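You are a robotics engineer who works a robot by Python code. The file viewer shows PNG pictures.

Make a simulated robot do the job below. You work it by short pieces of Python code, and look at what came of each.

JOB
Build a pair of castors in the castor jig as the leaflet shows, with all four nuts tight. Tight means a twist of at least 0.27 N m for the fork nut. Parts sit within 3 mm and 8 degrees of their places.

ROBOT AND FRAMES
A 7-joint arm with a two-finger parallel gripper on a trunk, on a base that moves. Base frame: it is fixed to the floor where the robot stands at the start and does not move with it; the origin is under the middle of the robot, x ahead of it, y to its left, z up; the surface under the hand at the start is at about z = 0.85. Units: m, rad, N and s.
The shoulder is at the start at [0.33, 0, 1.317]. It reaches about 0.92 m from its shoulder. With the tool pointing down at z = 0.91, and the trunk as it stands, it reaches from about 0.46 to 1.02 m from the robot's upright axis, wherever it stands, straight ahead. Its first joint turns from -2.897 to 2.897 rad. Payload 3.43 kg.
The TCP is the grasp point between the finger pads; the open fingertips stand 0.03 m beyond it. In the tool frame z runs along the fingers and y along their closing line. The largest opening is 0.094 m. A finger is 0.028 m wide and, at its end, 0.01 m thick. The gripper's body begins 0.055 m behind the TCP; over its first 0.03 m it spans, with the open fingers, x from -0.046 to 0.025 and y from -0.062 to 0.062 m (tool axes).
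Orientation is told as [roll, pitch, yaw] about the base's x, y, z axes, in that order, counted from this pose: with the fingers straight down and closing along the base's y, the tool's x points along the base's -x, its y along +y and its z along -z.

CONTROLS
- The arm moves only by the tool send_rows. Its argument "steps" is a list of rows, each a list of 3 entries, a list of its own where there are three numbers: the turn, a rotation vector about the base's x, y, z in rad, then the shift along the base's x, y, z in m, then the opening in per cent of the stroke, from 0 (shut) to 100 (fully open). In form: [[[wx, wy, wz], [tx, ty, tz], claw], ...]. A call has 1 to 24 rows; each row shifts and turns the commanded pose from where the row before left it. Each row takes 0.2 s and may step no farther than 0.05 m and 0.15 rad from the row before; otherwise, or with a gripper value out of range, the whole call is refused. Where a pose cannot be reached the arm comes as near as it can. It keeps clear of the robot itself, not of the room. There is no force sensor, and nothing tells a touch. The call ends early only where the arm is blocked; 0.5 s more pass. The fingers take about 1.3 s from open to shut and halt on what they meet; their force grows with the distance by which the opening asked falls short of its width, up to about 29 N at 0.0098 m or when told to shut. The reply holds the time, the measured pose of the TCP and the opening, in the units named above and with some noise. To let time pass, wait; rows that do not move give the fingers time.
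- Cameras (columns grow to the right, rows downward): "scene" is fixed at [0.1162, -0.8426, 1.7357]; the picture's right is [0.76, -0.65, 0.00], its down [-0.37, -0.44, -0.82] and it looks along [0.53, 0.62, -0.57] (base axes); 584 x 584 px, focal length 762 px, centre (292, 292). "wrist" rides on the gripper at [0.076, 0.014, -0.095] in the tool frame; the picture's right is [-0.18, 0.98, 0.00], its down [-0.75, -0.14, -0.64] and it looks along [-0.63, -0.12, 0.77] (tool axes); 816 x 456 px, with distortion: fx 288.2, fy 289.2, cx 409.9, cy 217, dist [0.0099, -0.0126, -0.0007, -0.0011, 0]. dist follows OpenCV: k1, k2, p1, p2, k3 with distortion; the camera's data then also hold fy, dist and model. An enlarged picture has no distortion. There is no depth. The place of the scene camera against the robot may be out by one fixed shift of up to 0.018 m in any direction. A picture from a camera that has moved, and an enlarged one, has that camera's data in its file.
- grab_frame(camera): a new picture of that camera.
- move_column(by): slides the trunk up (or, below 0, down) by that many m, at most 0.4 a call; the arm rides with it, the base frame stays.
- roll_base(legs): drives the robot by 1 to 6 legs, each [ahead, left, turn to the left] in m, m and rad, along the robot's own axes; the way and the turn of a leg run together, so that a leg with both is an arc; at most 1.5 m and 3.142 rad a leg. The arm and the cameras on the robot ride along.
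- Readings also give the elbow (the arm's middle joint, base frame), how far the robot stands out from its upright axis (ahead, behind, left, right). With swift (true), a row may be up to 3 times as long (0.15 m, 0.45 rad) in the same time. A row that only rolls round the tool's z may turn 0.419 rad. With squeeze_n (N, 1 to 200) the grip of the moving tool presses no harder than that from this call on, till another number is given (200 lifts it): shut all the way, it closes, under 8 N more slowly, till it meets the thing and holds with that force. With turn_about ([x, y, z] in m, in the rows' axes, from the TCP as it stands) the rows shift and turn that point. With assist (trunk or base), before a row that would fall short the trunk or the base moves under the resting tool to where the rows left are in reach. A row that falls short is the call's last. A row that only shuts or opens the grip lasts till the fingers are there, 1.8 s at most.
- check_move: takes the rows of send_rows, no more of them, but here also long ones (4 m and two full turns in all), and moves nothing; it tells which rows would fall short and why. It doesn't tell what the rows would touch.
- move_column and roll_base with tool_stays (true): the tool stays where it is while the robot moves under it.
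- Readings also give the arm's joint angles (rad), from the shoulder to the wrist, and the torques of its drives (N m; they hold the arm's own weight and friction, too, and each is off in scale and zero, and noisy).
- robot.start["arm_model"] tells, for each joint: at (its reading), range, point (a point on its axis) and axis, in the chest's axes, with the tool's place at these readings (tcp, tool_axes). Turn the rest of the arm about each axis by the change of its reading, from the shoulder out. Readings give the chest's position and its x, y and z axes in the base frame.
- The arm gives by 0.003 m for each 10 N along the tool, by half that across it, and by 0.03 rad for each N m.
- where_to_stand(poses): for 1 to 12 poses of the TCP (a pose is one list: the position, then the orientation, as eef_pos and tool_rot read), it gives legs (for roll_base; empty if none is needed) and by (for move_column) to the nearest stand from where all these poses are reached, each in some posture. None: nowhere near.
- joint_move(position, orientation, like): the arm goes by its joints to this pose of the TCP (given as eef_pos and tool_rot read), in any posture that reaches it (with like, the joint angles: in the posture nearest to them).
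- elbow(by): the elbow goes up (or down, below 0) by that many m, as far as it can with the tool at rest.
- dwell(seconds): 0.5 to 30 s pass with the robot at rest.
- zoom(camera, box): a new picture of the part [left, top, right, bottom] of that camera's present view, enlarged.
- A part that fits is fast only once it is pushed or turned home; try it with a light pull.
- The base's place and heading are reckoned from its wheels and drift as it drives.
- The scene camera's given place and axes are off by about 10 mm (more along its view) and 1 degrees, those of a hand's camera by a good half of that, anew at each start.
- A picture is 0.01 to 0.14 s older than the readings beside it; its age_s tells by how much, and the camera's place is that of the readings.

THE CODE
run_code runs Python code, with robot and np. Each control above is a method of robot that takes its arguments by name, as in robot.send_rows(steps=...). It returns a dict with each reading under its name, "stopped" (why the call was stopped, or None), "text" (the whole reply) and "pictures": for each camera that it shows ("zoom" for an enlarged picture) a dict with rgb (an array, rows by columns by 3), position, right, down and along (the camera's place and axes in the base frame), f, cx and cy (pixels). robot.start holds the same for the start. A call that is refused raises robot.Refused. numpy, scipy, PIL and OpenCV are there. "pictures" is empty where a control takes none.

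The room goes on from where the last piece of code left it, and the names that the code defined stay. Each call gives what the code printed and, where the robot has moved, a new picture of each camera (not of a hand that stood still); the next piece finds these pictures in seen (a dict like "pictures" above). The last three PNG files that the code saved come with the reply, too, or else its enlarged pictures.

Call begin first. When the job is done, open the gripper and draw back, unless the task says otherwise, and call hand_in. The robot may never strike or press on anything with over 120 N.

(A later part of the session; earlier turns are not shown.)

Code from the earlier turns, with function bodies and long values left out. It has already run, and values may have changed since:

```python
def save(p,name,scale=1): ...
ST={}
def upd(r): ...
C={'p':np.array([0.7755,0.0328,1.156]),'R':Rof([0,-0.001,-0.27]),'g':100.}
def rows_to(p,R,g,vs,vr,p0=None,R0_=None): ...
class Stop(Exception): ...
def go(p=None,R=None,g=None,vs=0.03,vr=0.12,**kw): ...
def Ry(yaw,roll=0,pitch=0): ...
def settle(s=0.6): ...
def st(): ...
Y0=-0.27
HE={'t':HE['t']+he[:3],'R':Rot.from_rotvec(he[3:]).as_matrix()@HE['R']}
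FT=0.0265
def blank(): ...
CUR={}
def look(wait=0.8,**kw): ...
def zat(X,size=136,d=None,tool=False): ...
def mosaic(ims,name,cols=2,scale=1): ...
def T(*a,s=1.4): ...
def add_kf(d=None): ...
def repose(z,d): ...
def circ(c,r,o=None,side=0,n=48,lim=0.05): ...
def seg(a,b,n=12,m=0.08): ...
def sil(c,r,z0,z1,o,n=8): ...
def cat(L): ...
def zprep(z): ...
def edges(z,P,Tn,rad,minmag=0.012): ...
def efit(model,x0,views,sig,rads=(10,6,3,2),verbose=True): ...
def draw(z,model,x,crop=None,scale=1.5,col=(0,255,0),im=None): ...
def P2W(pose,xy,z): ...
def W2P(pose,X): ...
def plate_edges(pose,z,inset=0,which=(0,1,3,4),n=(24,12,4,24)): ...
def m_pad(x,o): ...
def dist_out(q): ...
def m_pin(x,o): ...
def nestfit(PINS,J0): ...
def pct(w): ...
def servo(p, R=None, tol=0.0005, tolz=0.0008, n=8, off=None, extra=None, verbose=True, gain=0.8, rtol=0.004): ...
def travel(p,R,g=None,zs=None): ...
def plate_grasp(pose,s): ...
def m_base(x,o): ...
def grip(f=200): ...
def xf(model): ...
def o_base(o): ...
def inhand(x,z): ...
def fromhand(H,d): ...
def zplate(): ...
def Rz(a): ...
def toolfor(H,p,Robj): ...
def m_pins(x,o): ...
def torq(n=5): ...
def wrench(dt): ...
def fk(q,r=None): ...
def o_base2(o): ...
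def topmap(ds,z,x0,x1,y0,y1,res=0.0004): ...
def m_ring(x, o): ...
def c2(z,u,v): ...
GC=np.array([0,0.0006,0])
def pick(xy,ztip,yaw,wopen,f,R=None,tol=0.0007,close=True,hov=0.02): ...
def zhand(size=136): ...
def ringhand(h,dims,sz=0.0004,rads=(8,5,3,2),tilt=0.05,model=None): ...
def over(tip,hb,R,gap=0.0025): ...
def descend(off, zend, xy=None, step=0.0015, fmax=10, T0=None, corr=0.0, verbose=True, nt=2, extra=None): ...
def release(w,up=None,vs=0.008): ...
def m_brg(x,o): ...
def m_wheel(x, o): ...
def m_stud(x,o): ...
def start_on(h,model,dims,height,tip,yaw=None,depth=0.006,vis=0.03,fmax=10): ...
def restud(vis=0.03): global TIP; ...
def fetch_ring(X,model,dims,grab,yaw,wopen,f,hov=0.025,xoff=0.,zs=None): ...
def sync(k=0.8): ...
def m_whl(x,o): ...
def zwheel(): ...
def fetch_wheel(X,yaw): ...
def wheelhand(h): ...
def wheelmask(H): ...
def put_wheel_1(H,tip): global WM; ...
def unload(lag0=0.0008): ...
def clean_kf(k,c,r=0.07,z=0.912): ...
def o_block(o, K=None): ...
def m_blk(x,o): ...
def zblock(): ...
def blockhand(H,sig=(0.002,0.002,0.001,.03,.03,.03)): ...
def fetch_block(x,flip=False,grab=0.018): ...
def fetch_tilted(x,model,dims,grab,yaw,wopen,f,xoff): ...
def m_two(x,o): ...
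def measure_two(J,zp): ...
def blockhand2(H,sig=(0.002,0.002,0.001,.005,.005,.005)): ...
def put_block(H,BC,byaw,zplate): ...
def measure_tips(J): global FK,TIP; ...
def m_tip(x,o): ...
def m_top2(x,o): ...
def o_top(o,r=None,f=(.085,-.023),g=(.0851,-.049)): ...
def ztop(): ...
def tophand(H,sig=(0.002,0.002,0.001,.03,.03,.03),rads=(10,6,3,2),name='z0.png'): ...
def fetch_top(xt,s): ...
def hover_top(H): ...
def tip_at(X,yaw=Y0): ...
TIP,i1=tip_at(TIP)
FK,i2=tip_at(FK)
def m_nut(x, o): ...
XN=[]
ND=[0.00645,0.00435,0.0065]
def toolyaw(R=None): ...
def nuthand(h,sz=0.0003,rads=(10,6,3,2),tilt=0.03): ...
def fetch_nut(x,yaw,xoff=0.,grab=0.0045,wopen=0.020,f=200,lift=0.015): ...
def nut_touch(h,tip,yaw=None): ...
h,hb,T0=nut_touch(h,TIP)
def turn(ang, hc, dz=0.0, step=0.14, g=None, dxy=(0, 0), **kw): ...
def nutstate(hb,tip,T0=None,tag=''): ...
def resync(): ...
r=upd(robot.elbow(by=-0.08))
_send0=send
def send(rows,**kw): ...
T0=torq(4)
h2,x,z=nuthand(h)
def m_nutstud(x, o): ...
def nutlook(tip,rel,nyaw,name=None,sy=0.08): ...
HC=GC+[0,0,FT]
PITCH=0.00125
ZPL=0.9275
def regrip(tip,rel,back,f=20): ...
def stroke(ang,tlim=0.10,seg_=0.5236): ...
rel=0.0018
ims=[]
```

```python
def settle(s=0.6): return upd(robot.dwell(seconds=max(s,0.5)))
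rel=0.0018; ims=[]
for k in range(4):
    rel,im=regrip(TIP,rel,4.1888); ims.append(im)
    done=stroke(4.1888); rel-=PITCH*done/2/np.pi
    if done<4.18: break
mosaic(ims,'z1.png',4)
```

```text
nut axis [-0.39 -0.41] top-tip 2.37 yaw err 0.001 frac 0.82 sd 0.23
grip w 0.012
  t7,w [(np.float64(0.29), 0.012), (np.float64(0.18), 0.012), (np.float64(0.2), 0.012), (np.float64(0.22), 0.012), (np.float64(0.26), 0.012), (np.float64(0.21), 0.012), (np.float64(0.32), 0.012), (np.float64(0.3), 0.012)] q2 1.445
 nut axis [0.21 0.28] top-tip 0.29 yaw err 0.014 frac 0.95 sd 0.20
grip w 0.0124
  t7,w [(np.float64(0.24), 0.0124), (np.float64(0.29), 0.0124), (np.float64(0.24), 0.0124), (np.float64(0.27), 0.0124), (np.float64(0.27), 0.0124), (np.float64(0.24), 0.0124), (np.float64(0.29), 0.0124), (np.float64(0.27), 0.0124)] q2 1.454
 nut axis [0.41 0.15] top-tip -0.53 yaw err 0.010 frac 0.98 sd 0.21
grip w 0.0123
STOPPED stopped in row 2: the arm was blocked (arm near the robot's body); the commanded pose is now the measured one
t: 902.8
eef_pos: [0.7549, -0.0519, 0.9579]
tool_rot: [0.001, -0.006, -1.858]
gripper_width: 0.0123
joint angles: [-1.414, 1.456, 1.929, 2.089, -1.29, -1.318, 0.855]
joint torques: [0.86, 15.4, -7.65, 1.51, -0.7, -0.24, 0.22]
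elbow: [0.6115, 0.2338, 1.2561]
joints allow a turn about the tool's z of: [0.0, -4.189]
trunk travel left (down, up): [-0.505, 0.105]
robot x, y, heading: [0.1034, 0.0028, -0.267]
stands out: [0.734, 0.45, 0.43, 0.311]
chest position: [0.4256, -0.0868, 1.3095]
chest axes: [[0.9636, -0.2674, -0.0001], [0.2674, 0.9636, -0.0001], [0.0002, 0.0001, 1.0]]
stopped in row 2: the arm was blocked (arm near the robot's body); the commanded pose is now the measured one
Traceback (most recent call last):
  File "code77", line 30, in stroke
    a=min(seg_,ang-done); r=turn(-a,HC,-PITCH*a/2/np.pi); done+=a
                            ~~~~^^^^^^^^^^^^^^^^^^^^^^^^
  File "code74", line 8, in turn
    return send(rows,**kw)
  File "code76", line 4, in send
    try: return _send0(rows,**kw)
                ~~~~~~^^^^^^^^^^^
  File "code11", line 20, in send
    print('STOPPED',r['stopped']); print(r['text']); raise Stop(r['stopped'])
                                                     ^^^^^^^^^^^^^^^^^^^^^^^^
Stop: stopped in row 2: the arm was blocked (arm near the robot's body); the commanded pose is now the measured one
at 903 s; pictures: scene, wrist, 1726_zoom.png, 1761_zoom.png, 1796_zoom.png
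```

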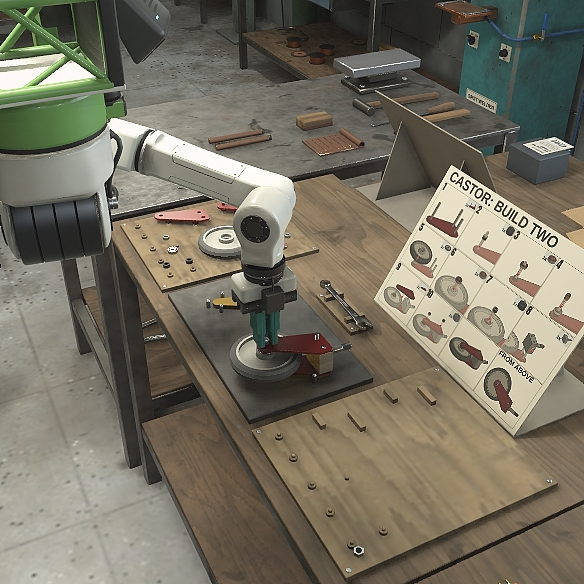

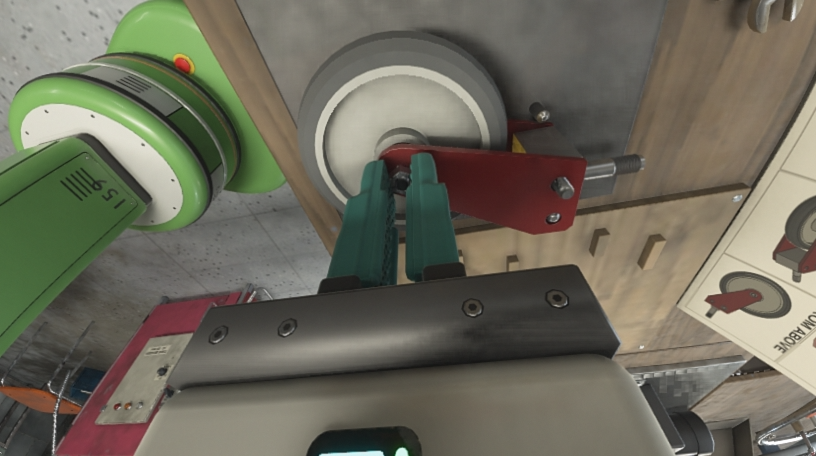

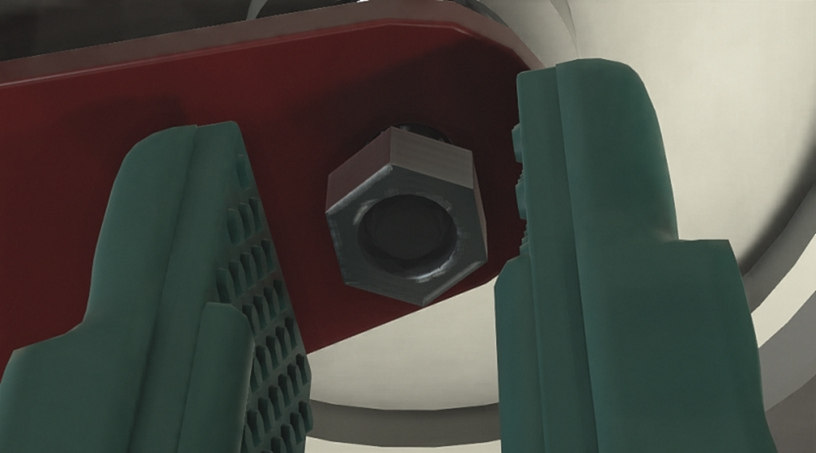

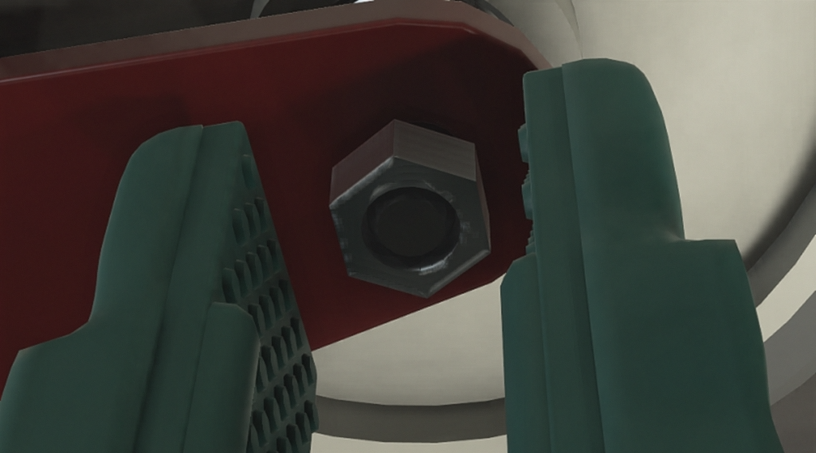

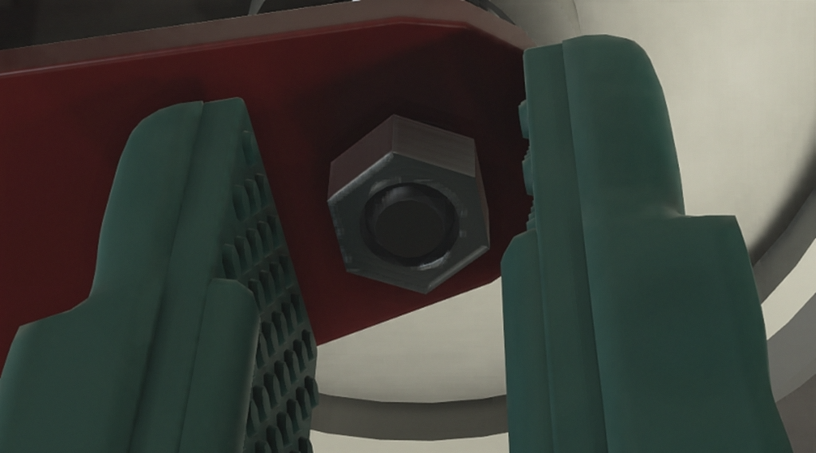

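```python
def elbow_ok(lim=1.38,to=1.16):
    if ST['q'][1]>lim: upd(robot.elbow(by=float(np.clip(to-ST['r']['elbow'][2],-0.1,-0.03))))
def stroke(ang,tlim=0.42,seg_=0.5236):
    done=0; out=[]
    while done<ang-1e-6:
        elbow_ok()
        a=min(seg_,ang-done); r=turn(-a,HC,-PITCH*a/2/np.pi); done+=a
        t=np.mean([r['joint torques'][6]]+[settle(0.5)['joint torques'][6] for _ in range(2)]); out.append('%.2f/%.1f'%(t,ST['w']*1e3))
        if t>tlim or ST['w']>0.0133: break
    print('  t7/w',' '.join(out),'q2',ST['q'][1]); return done
resync(); elbow_ok()
rel=-0.00105; ims=[]
done=stroke(1.55); rel-=PITCH*done/2/np.pi
for k in range(2):
    go(g=pct(0.022),squeeze_n=200); elbow_ok(1.2)
    rel,im=regrip(TIP,rel,4.1888); ims.append(im)
    done=stroke(4.1888); rel-=PITCH*done/2/np.pi
    if done<4.18: break
mosaic(ims,'z1.png',4); print(rel,toolyaw())
```

```text
loc n 41 med 1.15 v-cmd [ 1.36  0.97 -0.47] [-0.1 -0.5 -0.5] sd [0.26 0.38 0.53]
  t7/w 0.23/12.3 0.22/12.3 0.32/12.3 q2 1.381
 nut axis [ 0.89 -0.26] top-tip -1.35 yaw err 0.026 frac 0.99 sd 0.22
grip w 0.0125
  t7/w 0.10/12.5 0.22/12.5 0.29/12.5 0.24/12.5 0.21/12.5 0.26/12.5 0.26/12.5 0.19/12.5 q2 1.246
 nut axis [0.18 0.29] top-tip -2.19 yaw err 0.013 frac 0.89 sd 0.21
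grip w 0.0123
  t7/w 0.27/12.3 0.28/12.3 0.21/12.3 0.29/12.3 0.26/12.3 0.25/12.3 0.29/12.3 0.28/12.3 q2 1.265
-0.0030242275395330714 2.9140391105800783
at 980 s; pictures: scene, wrist, z1.png
```

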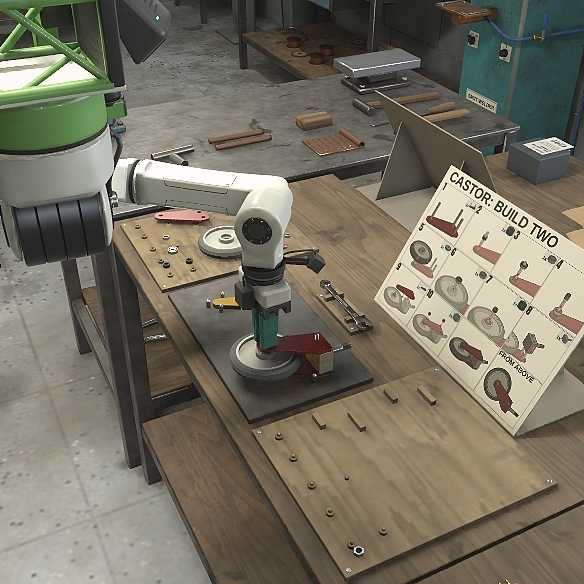

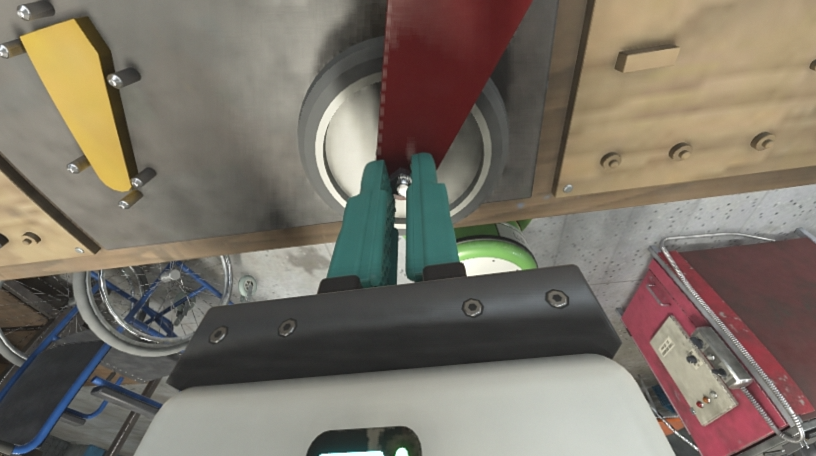

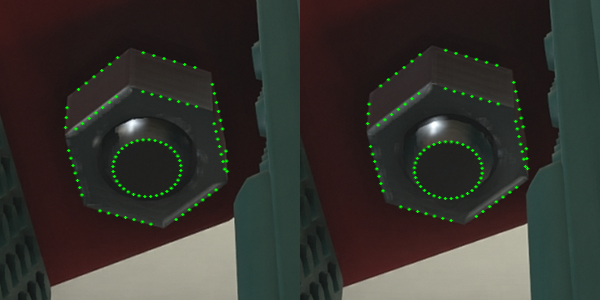

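```python
go(g=pct(0.022),squeeze_n=200); elbow_ok(1.2)
turn(0.6,HC); B=[]
print('ccw',torq(8)[6])
for i in range(4): turn(-0.15,HC); B.append(torq(6)[6])
print('cw free',np.round(B,3)); T7=np.mean(B)
rel,im=regrip(TIP,rel,4.1888,f=200)
def tighten(ang,tgt=0.5,step=0.12,fine=0.03):
    done=0; tq=0; out=[]; w0=ST['w']
    while done<ang:
        elbow_ok()
        a=step if tq<0.08 else fine
        turn(-a,HC,-PITCH*a/2/np.pi*(tq<0.08)); done+=a
        tq=torq(3 if tq<0.08 else 6)[6]-T7; out.append('%.2f:%.2f/%.1f'%(done,tq,ST['w']*1e3))
        if tq>tgt or ST['w']>w0+0.0012: break
    print(' '.join(out)); return done,tq
done,tq=tighten(4.1); rel-=PITCH*done/2/np.pi
look(); z=zhand(); mosaic([im,z],'z1.png')
```

```text
ccw 0.25
cw free [0.263 0.247 0.24  0.252]
 nut axis [0.19 0.32] top-tip -3.03 yaw err 0.006 frac 0.88 sd 0.22
grip w 0.0123
0.12:0.01/12.3 0.24:0.03/12.3 0.36:0.01/12.3 0.48:0.06/12.3 0.60:0.07/12.3 0.72:0.11/12.3 0.75:0.19/12.3 0.78:0.17/12.3 0.81:0.15/12.3 0.84:0.17/12.1 0.87:0.21/12.1 0.90:0.29/12.2 0.93:0.25/12.2 0.96:0.23/12.5 0.99:0.22/12.7 1.02:0.23/12.9 1.05:0.22/13.0 1.08:0.22/13.1 1.11:0.25/13.1 1.14:0.17/13.4 1.17:0.18/13.5 1.20:0.17/13.6
loc n 261 med 0.30 v-cmd [-1.22  0.7   0.53] [ 4.4 -0.1  7.3] sd [0.06 0.07 0.03]
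at 1083 s; pictures: scene, wrist, z1.png
```

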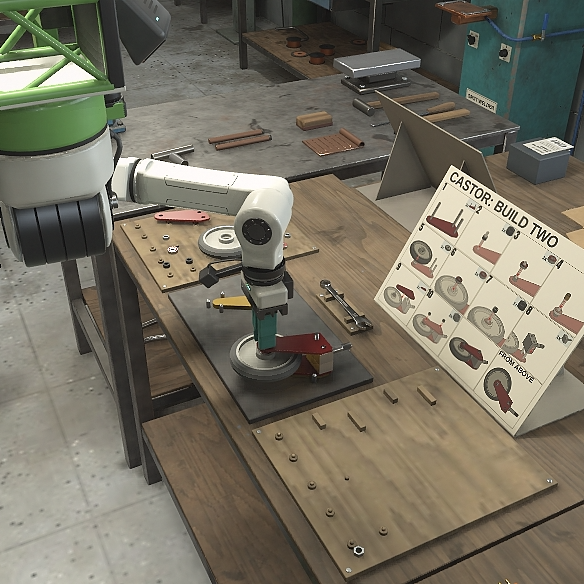

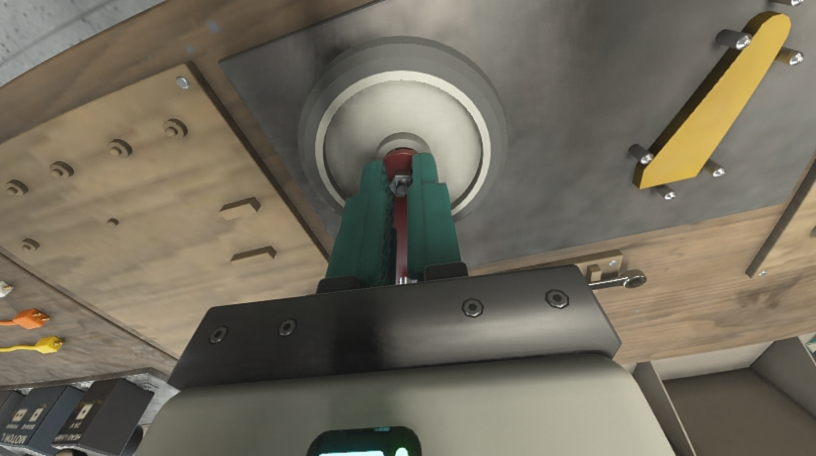

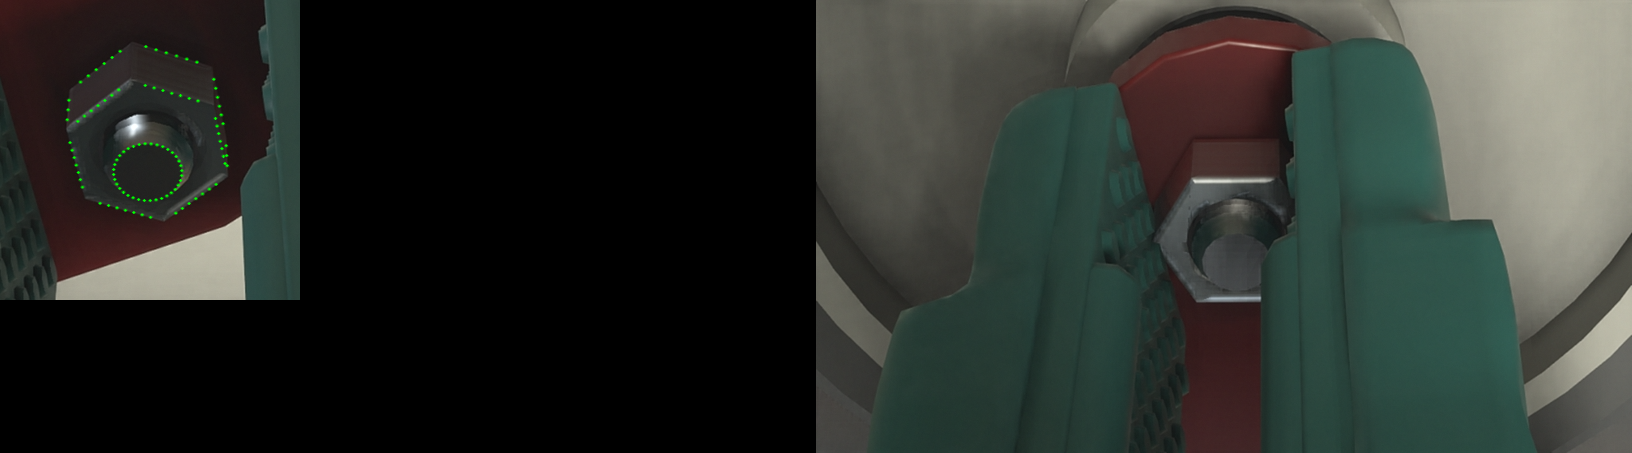

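```python
release(0.024); x,im=nutlook(TIP,-0.0032,toolyaw()+0.33,sy=0.2); NUTA_B=x.copy(); print(x)
go([C['p'][0],C['p'][1],0.985],vs=0.01)
FK,i2=tip_at(FK)
h=fetch_nut(XN[1],-1.308,xoff=0.0098,f=20)
```

```text
nut axis [0.37 0.74] top-tip -3.14 yaw err 0.032 frac 0.99 sd 0.07
[ 0.7569 -0.05    0.9375 -0.0031 -0.0124]
loc n 232 med 0.32 v-cmd [-0.66  0.25 -0.7 ] [ 0.4  0.8 -3.9] sd [0.05 0.07 0.03]
231 of 256
208 of 231
207 of 208
fit [832.41 -96.05 937.5 ] [(46, 46, 0.25)]
loc n 69 med 0.69 v-cmd [-0.88 -0.86  0.57] [ 0.1 -4.3 -0.2] sd [0.28 0.27 0.45]
fit [  612.98  -416.16   868.94     6.46     4.36     6.57     0.       0.   -1308.27] [(88, 96, 0.34)]
 servo 0 [-0.81  0.24  0.61] [ 0.2 -4.6  0.5] n 117 sd 0.21
 servo 1 [-0.21  0.1  -0.11] [-0.2 -4.4  0.3] n 116 sd 0.2
 servo 0 [ 0.76 -0.64  0.49] [-0.6 -4.3  0.2] n 111 sd 0.23
 servo 1 [-0.56  0.44 -0.02] [-0.3  6.9  0.7] n 111 sd 0.24
fit [  613.05  -416.41   868.67     6.46     4.36     6.57     0.       0.   -1301.21] [(82, 96, 0.46)]
before grip [ 8.98  1.   22.25]
grip w 0.0124
fit [  613.03  -415.4    883.82     6.45     4.35     6.5    -11.96    -3.23 -1302.16] [(73, 96, 0.2)]
  in hand [ 9.38  0.8  22.2 ] tilt [-0.012 -0.003] yaw 0.006
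at 1103 s; pictures: scene, wrist, z0.png
```

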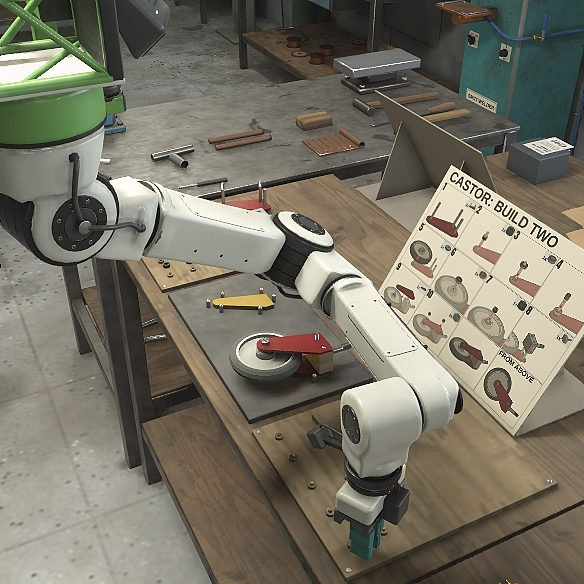

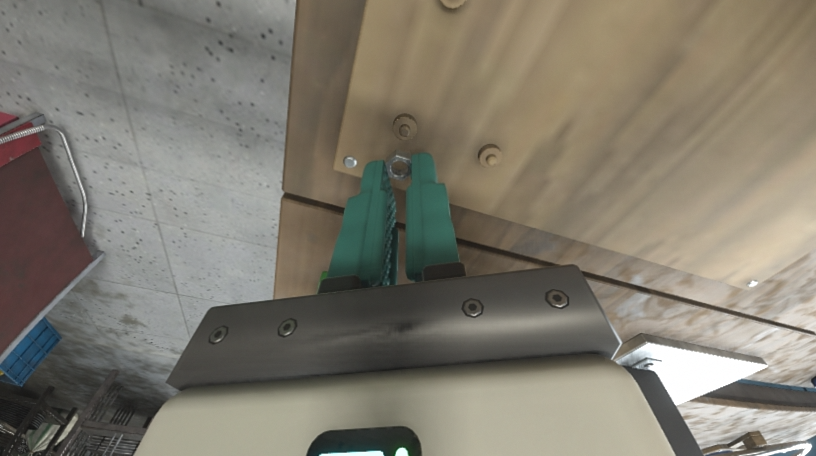

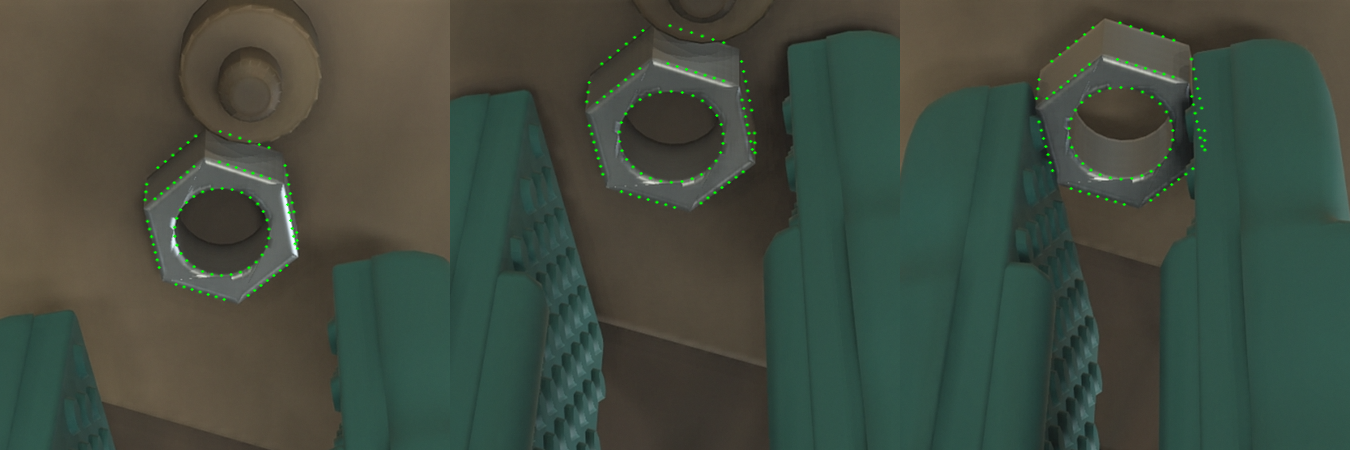

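```python
print(ST['r']['elbow'])
h,hb,T0=nut_touch(h,FK); st(); print(ST['r']['elbow'])
d=CUR['d']; zb=(d['vp']+d['vR']@hb)[2]
if zb<FK[2]-0.003:
    for i in range(6):
        elbow_ok(); turn(-0.5236,hb,-0.0001); nutstate(hb,FK,T0)
```

```text
[0.7528, -0.1234, 1.1414]
fit [ 831.87  -95.49  948.48    6.45    4.35    6.5    -0.59   -5.44 -266.75] [(67, 96, 0.23)]
  in hand [ 9.35  0.79 22.21] tilt [-0.001 -0.005] yaw 0.003
aligned [0.25 0.63 1.78]
  at [ -0.02  -0.14 938.52] lag 0.89 F [ 1.3 -0.2 -0.5] w 0.0124
  at [  0.18  -0.02 937.13] lag 0.49 F [ 1.4  0.3 -0.3] w 0.0124
  at [  0.4    0.07 936.43] lag 0.80 F [-0.4 -0.2  0.9] w 0.0124
  at [  0.46   0.14 935.06] lag 0.43 F [ 0.2 -0.1 -0.5] w 0.0124
  at [  0.25  -0.32 934.36] lag 0.72 F [ 1.3 -0.2 -0.3] w 0.0124
  at [  0.38  -0.16 933.61] lag 0.97 F [-0.4  0.1  0.6] w 0.0124
  at [  0.52  -0.05 932.55] lag 0.91 F [1.1 0.4 1.2] w 0.0124
free True
fit [ 833.13  -96.2   938.5     6.45    4.35    6.5    -4.15    1.28 -261.7 ] [(74, 96, 0.34)]
  in hand [ 9.13  0.74 22.76] tilt [-0.004  0.001] yaw 0.009
t 1144.3 cmd [ 0.8408 -0.0995  0.9603] [ 0.    0.   -0.27] | read-cmd mm [ 0.  -0.7  0.8] [ 0.     0.001 -0.   ] w 0.0124 q [-1.22, 1.239, 1.691, 1.82, -1.22, -1.541, -0.627] lim None
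[0.6577, 0.1721, 1.1914]
 yaw -0.79 nut [ -0.09   0.35 932.29] v-cmd [0.2 0.7 0.8] sd 0.17 q7 -0.14 t7 0.28 F [ 1.5 -2.2  2.8] w 0.0124
 yaw -1.32 nut [ -0.12  -0.31 932.09] v-cmd [ 0.2 -0.1  0.7] sd 0.24 q7 0.349 t7 0.20 F [2.6 0.3 3.7] w 0.0124
 yaw -1.84 nut [  0.05  -0.23 931.82] v-cmd [ 0.4 -0.   0.5] sd 0.47 q7 0.852 t7 0.19 F [ 1.7 -1.4  1.3] w 0.0124
 yaw -2.36 nut [ -0.04  -0.78 931.4 ] v-cmd [ 0.3 -0.5  0.2] sd 0.80 q7 1.44 t7 0.25 F [ 5.3 -2.6  2.6] w 0.0124
 yaw -2.89 nut [ -0.24  -0.74 931.41] v-cmd [ 0.1 -0.5  0.3] sd 0.74 q7 1.944 t7 0.26 F [ 3.5 -1.3  2.2] w 0.0124
 yaw 2.87 nut [  0.24  -0.11 931.75] v-cmd [0.7 0.1 0.7] sd 0.49 q7 2.461 t7 0.19 F [ 1.6 -2.4  1.6] w 0.0124
at 1161 s; pictures: scene, wrist, z1.png
```

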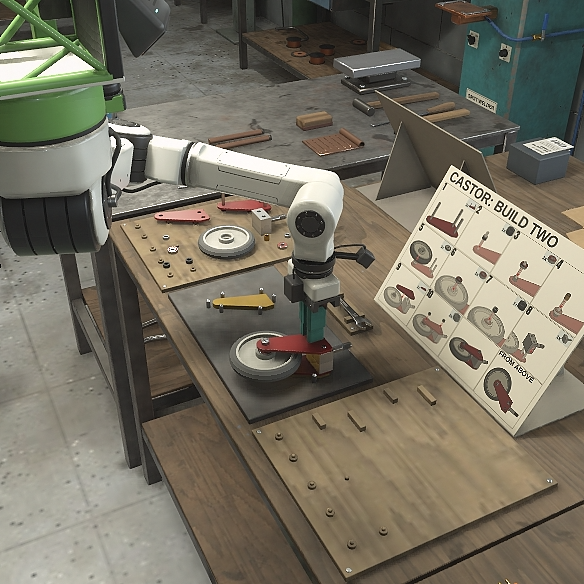

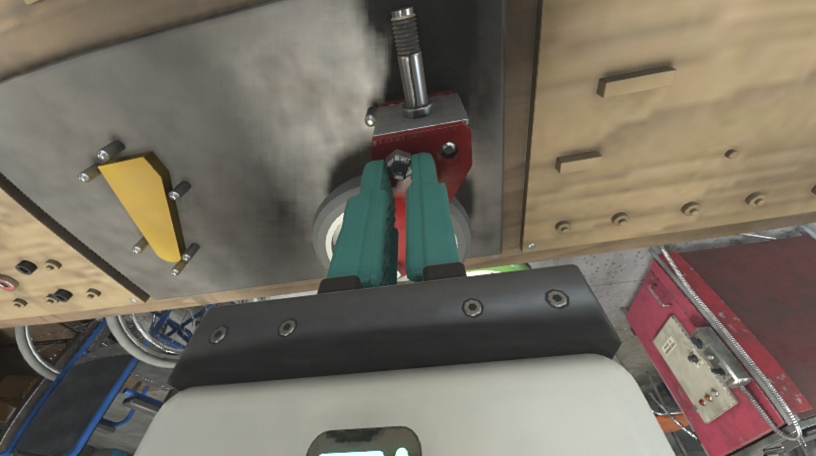

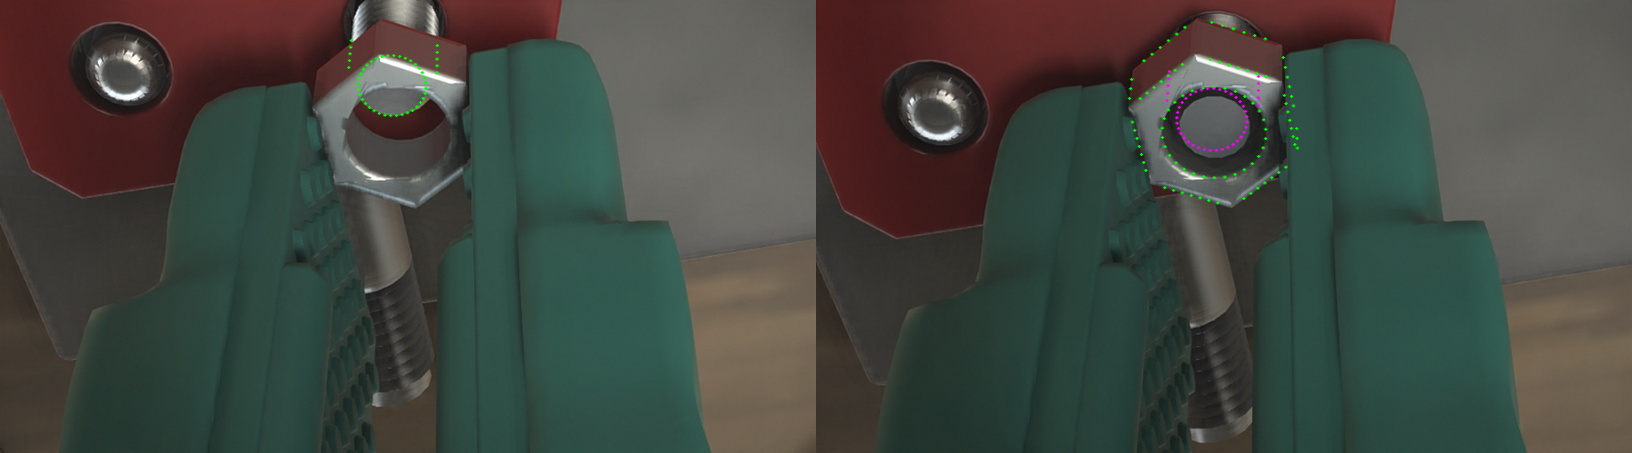

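```python
def rundown(tip,rel,nmax=9):
    ims=[]
    for k in range(nmax):
        go(g=pct(0.022),squeeze_n=200); elbow_ok(1.22)
        back=4.1888
        rel,im=regrip(tip,rel,back,f=200); ims.append(im)
        if rel>-0.0018:
            done=stroke(4.1888,tlim=0.40); rel-=PITCH*done/2/np.pi
            if done<4.18: print('early stop'); break
        else:
            done,tq=tighten(4.1,tgt=0.19); rel-=PITCH*done/2/np.pi
            if done<4.09 or tq>0.08:
                if tq<0.15: done,tq=tighten(0.5,tgt=0.19)
                break
            turn(-(4.1888-done),HC)
    mosaic(ims,'z1.png',5); return rel
rel=rundown(FK,0.0008); print(rel,toolyaw())
```

```text
nut axis [-0.31  0.16] top-tip 0.40 yaw err 0.018 frac 0.89 sd 0.31
grip w 0.0123
  t7/w 0.28/12.3 0.26/12.3 0.29/12.3 0.27/12.3 0.31/12.3 0.23/12.3 0.33/12.3 0.26/12.3 q2 1.29
 nut axis [0.11 0.6 ] top-tip -0.40 yaw err -0.003 frac 0.93 sd 0.30
grip w 0.0121
  t7/w 0.26/12.1 0.23/12.1 0.32/12.1 0.30/12.1 0.25/12.1 0.31/12.1 0.28/12.1 0.29/12.1 q2 1.279
 nut axis [-0.08  0.64] top-tip -1.23 yaw err 0.006 frac 1.00 sd 0.30
grip w 0.0122
  t7/w 0.26/12.2 0.27/12.2 0.28/12.2 0.21/12.2 0.32/12.2 0.30/12.2 0.20/12.2 0.29/12.2 q2 1.286
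 nut axis [0.07 0.63] top-tip -2.04 yaw err 0.005 frac 0.99 sd 0.30
grip w 0.0121
0.12:-0.01/12.1 0.24:0.01/12.1 0.36:-0.01/12.1 0.48:0.02/12.1 0.60:0.02/12.1 0.72:-0.03/12.1 0.84:-0.00/12.1 0.96:0.03/12.1 1.08:0.02/12.1 1.20:-0.04/12.1 1.32:-0.05/12.1 1.44:0.06/12.1 1.56:0.04/12.1 1.68:0.02/12.1 1.80:-0.02/12.1 1.92:0.04/12.1 2.04:0.02/12.1 2.16:-0.02/12.1 2.28:-0.02/12.1 2.40:0.03/12.1 2.52:0.07/12.1 2.64:-0.00/12.1 2.76:0.07/12.1 2.88:-0.00/12.1 3.00:0.05/12.1 3.12:0.02/12.1 3.24:-0.01/12.1 3.36:-0.01/12.1 3.48:0.01/12.1 3.60:0.02/12.1 3.72:0.01/12.1 3.84:0.01/12.1 3.96:0.02/12.1 4.08:0.08/12.1 4.11:-0.02/12.1
 nut axis [-0.17  0.73] top-tip -2.88 yaw err -0.001 frac 0.92 sd 0.31
grip w 0.012
0.12:0.04/12.0 0.24:0.02/12.0 0.36:-0.06/12.0 0.48:0.03/12.0 0.60:0.02/12.0 0.72:0.05/12.0 0.84:0.05/12.0 0.96:-0.03/12.0 1.08:-0.02/12.0 1.20:0.01/12.0 1.32:0.05/12.0 1.44:0.01/12.0 1.56:0.04/12.0 1.68:-0.03/12.0 1.80:0.08/12.0 1.92:-0.04/12.0 2.04:0.02/12.0 2.16:0.05/12.0 2.28:0.04/12.0 2.40:-0.02/12.0 2.52:-0.00/12.0 2.64:-0.03/12.0 2.76:0.04/12.0 2.88:0.02/12.0 3.00:0.02/12.0 3.12:-0.00/12.0 3.24:0.04/12.0 3.36:-0.02/12.0 3.48:-0.04/12.0 3.60:-0.00/12.0 3.72:0.01/12.0 3.84:0.01/12.0 3.96:-0.05/12.0 4.08:-0.00/12.0 4.20:-0.06/12.0
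 nut axis [0.03 0.58] top-tip -3.72 yaw err -0.003 frac 0.87 sd 0.32
grip w 0.012
0.12:-0.03/12.0 0.24:0.02/12.0 0.36:0.08/12.0 0.39:0.01/12.0 0.51:0.02/12.0 0.63:0.09/12.0 0.66:0.04/12.0 0.78:0.09/12.0 0.81:0.02/12.0 0.93:0.12/12.0 0.96:0.11/12.0 0.99:0.09/12.0 1.02:0.06/12.0 1.14:0.07/12.0 1.26:0.11/12.0 1.29:0.09/12.0 1.32:0.07/12.0 1.44:0.08/12.2 1.47:0.12/12.2 1.50:0.07/12.2 1.62:0.14/12.2 1.65:0.09/12.2 1.68:0.06/12.2 1.80:0.15/12.3 1.83:0.06/12.3 1.95:0.08/12.3 1.98:0.11/12.3 2.01:0.08/12.3 2.13:0.08/12.4 2.16:0.12/12.3 2.19:0.13/12.4 2.22:0.12/12.4 2.25:0.15/12.4 2.28:0.06/12.5 2.40:0.12/13.2 2.43:0.05/13.2 2.55:0.18/13.9
-0.004228062554743613 -1.7506673357063942
at 1554 s; pictures: scene, wrist, z1.png
```

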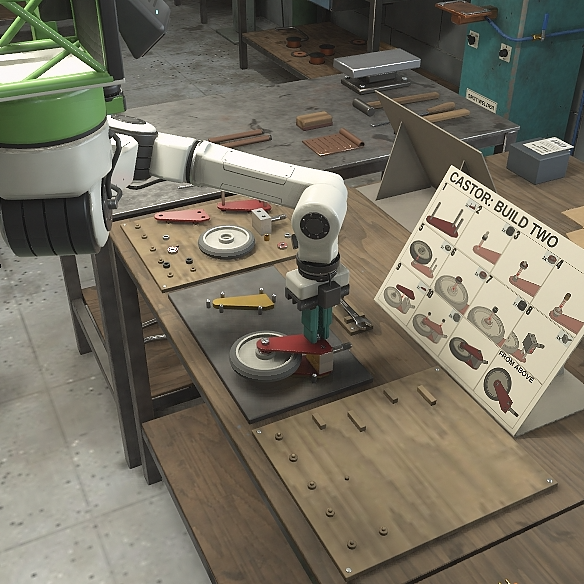

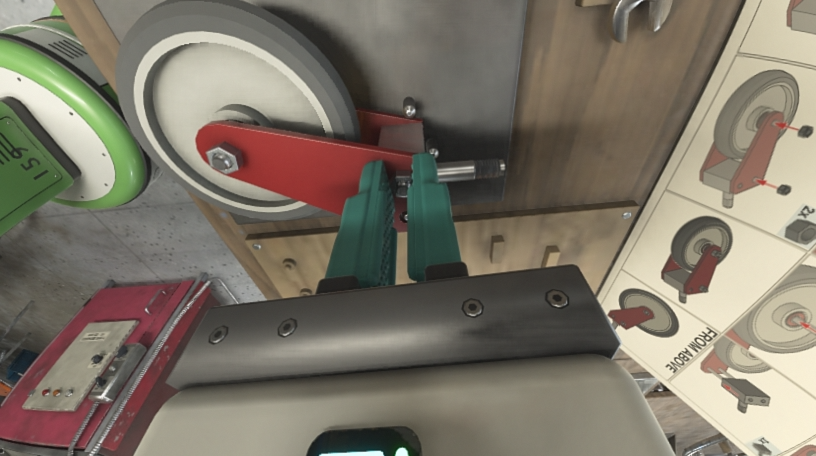

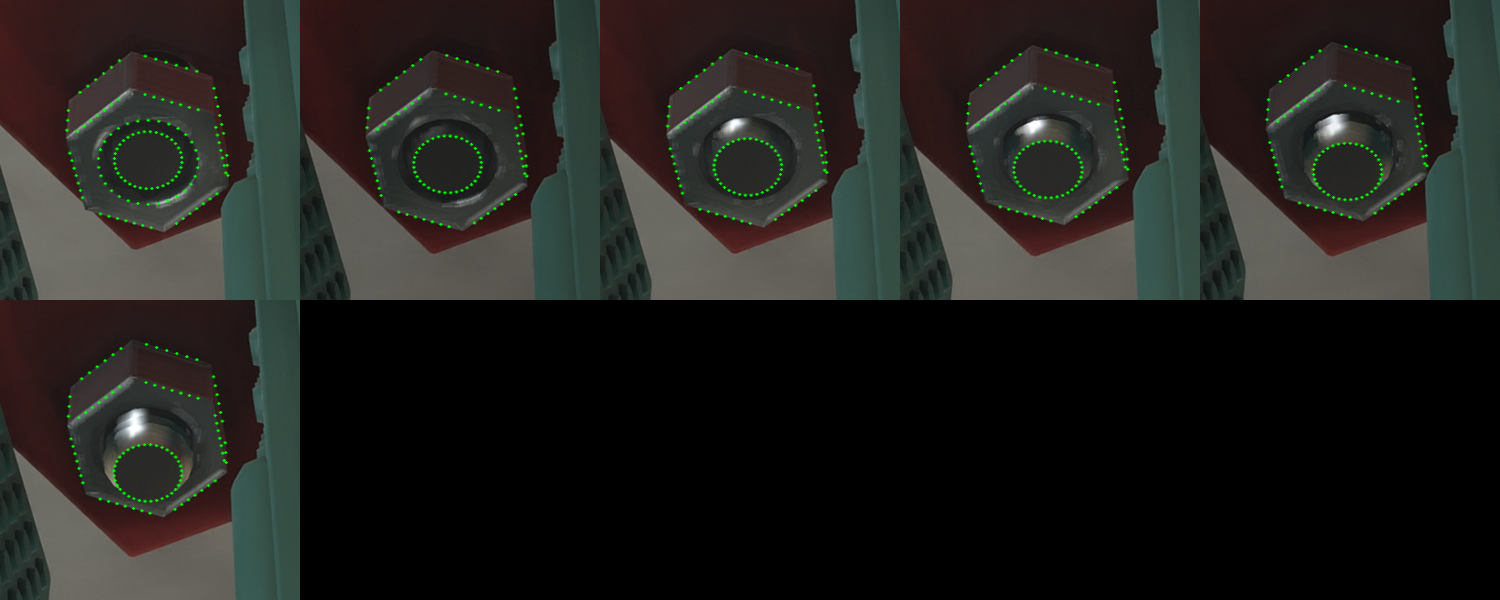

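```python
release(0.024); x,im=nutlook(FK,-0.0041,toolyaw()+0.4,sy=0.2); NUTF_B=x.copy(); print(x)
go([C['p'][0],C['p'][1],1.0],vs=0.01)
# side view: camera low, looking along +y at the castor
Rs=Ry(1.0,0,-0.75); cam=np.array([0.735,-0.235,0.985]); p=cam-Rs@HE['t']; print(p, p+Rs@[0,0,FT])
go([p[0],p[1],1.02],Ry(1.0),100); c=robot.check_move(steps=rows_to([p[0],p[1],1.02],Rs,100,0.05,0.15)); print(c['text'])
r=robot.zoom(camera='scene',box=[245,305,342,402]); save(r['pictures']['zoom'],'z1.png',1.5); save(im,'z0.png')
```

```text
nut axis [ 0.03 -0.65] top-tip -3.94 yaw err -0.077 frac 0.97 sd 0.40
[ 0.8324 -0.0967  0.9375 -0.0039 -1.4272]
[ 0.8207 -0.1354  0.9648] [ 0.8305 -0.1202  0.9454]
every row is in reach
at 1562 s; pictures: scene, wrist, z1.png, z0.png
```

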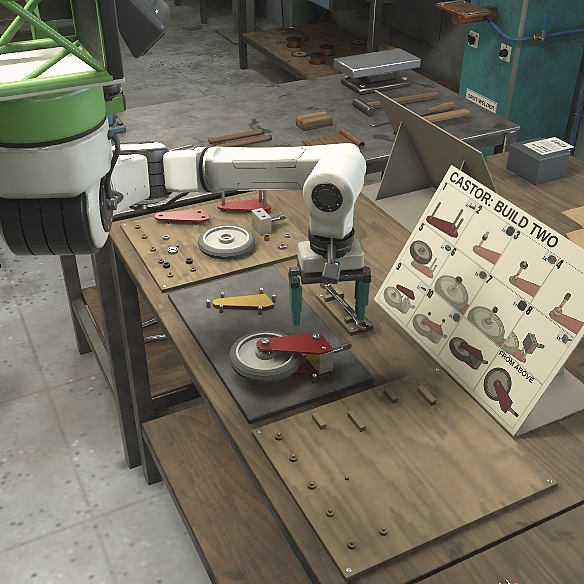

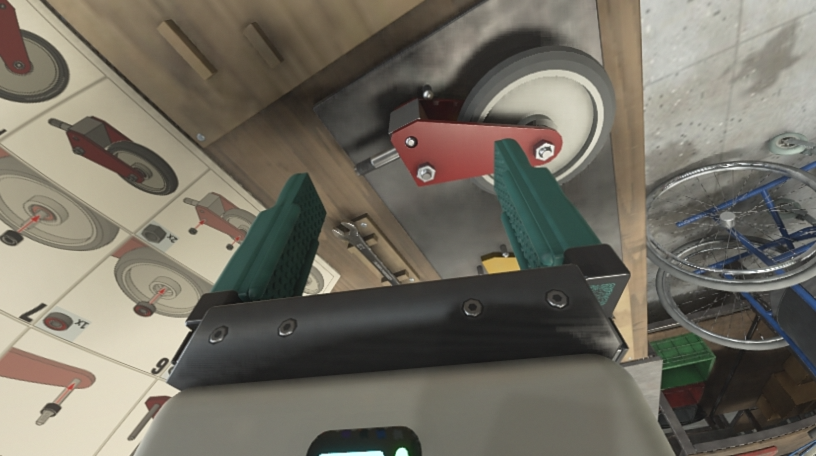

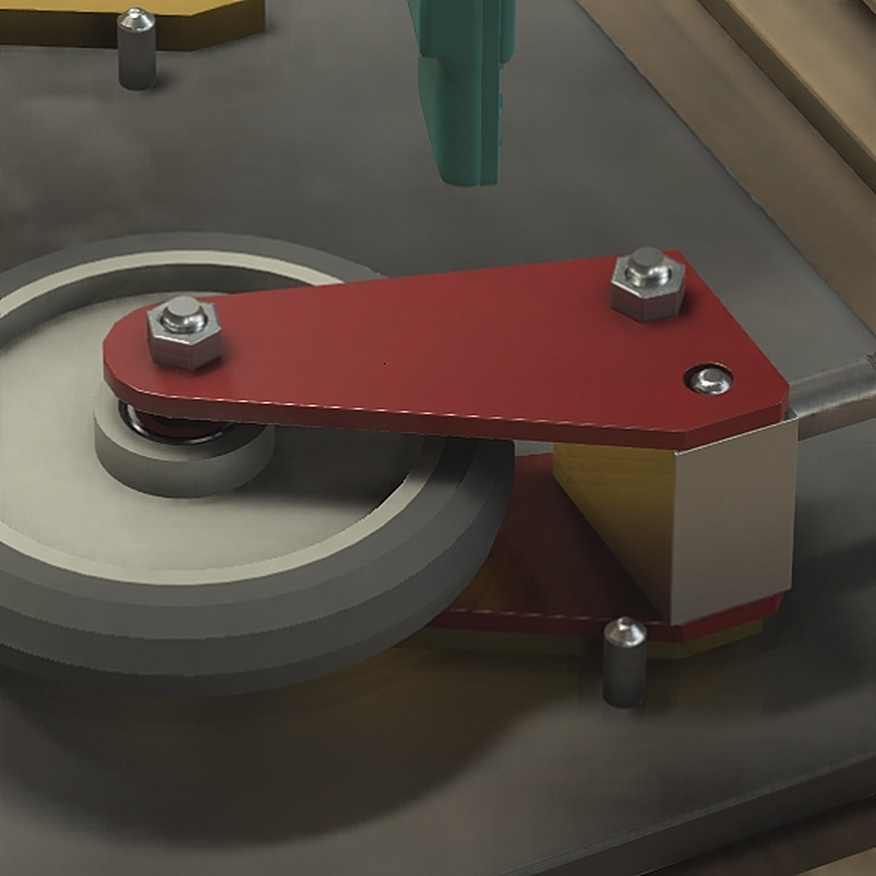

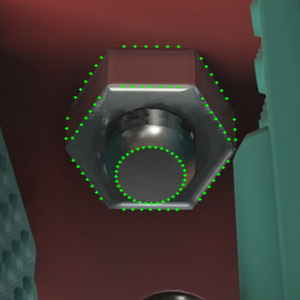

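```python
go([0.93,0.02,0.99],Ry(Y0),100); go([0.94,0.02,0.96]); d=look(); sync(0.5); add_kf()
sp1=[zat([0.975,0.075,0.885],170),zat([0.955,0.0,0.885],170),zat([0.935,-0.07,0.885],170)]
go([0.955,0.02,0.96],Ry(-1.84)); d=look(); add_kf()
sp2=[zat([0.975,0.075,0.885],170),zat([0.955,0.0,0.885],170),zat([0.935,-0.07,0.885],170)]
mosaic([sp1[0],sp2[0],sp1[1],sp2[1],sp1[2],sp2[2]],'z1.png'); st()
```

```text
loc n 114 med 0.85 v-cmd [-0.33  1.27  1.73] [ 2.3 -1.4 -8.2] sd [0.19 0.26 0.12]
loc n 49 med 2.27 v-cmd [-1.96  0.25  0.22] [ 0.4  1.7 -7.1] sd [0.63 0.73 0.92]
t 1570.4 cmd [0.955 0.02  0.96 ] [ 0.    0.   -1.84] | read-cmd mm [-1.6 -0.3  0.3] [ 0.001  0.002 -0.011] w 0.0936 q [-1.196, 1.368, 1.717, 1.325, -1.407, -1.384, 1.421] lim None
at 1570 s; pictures: scene, wrist, z1.png
```

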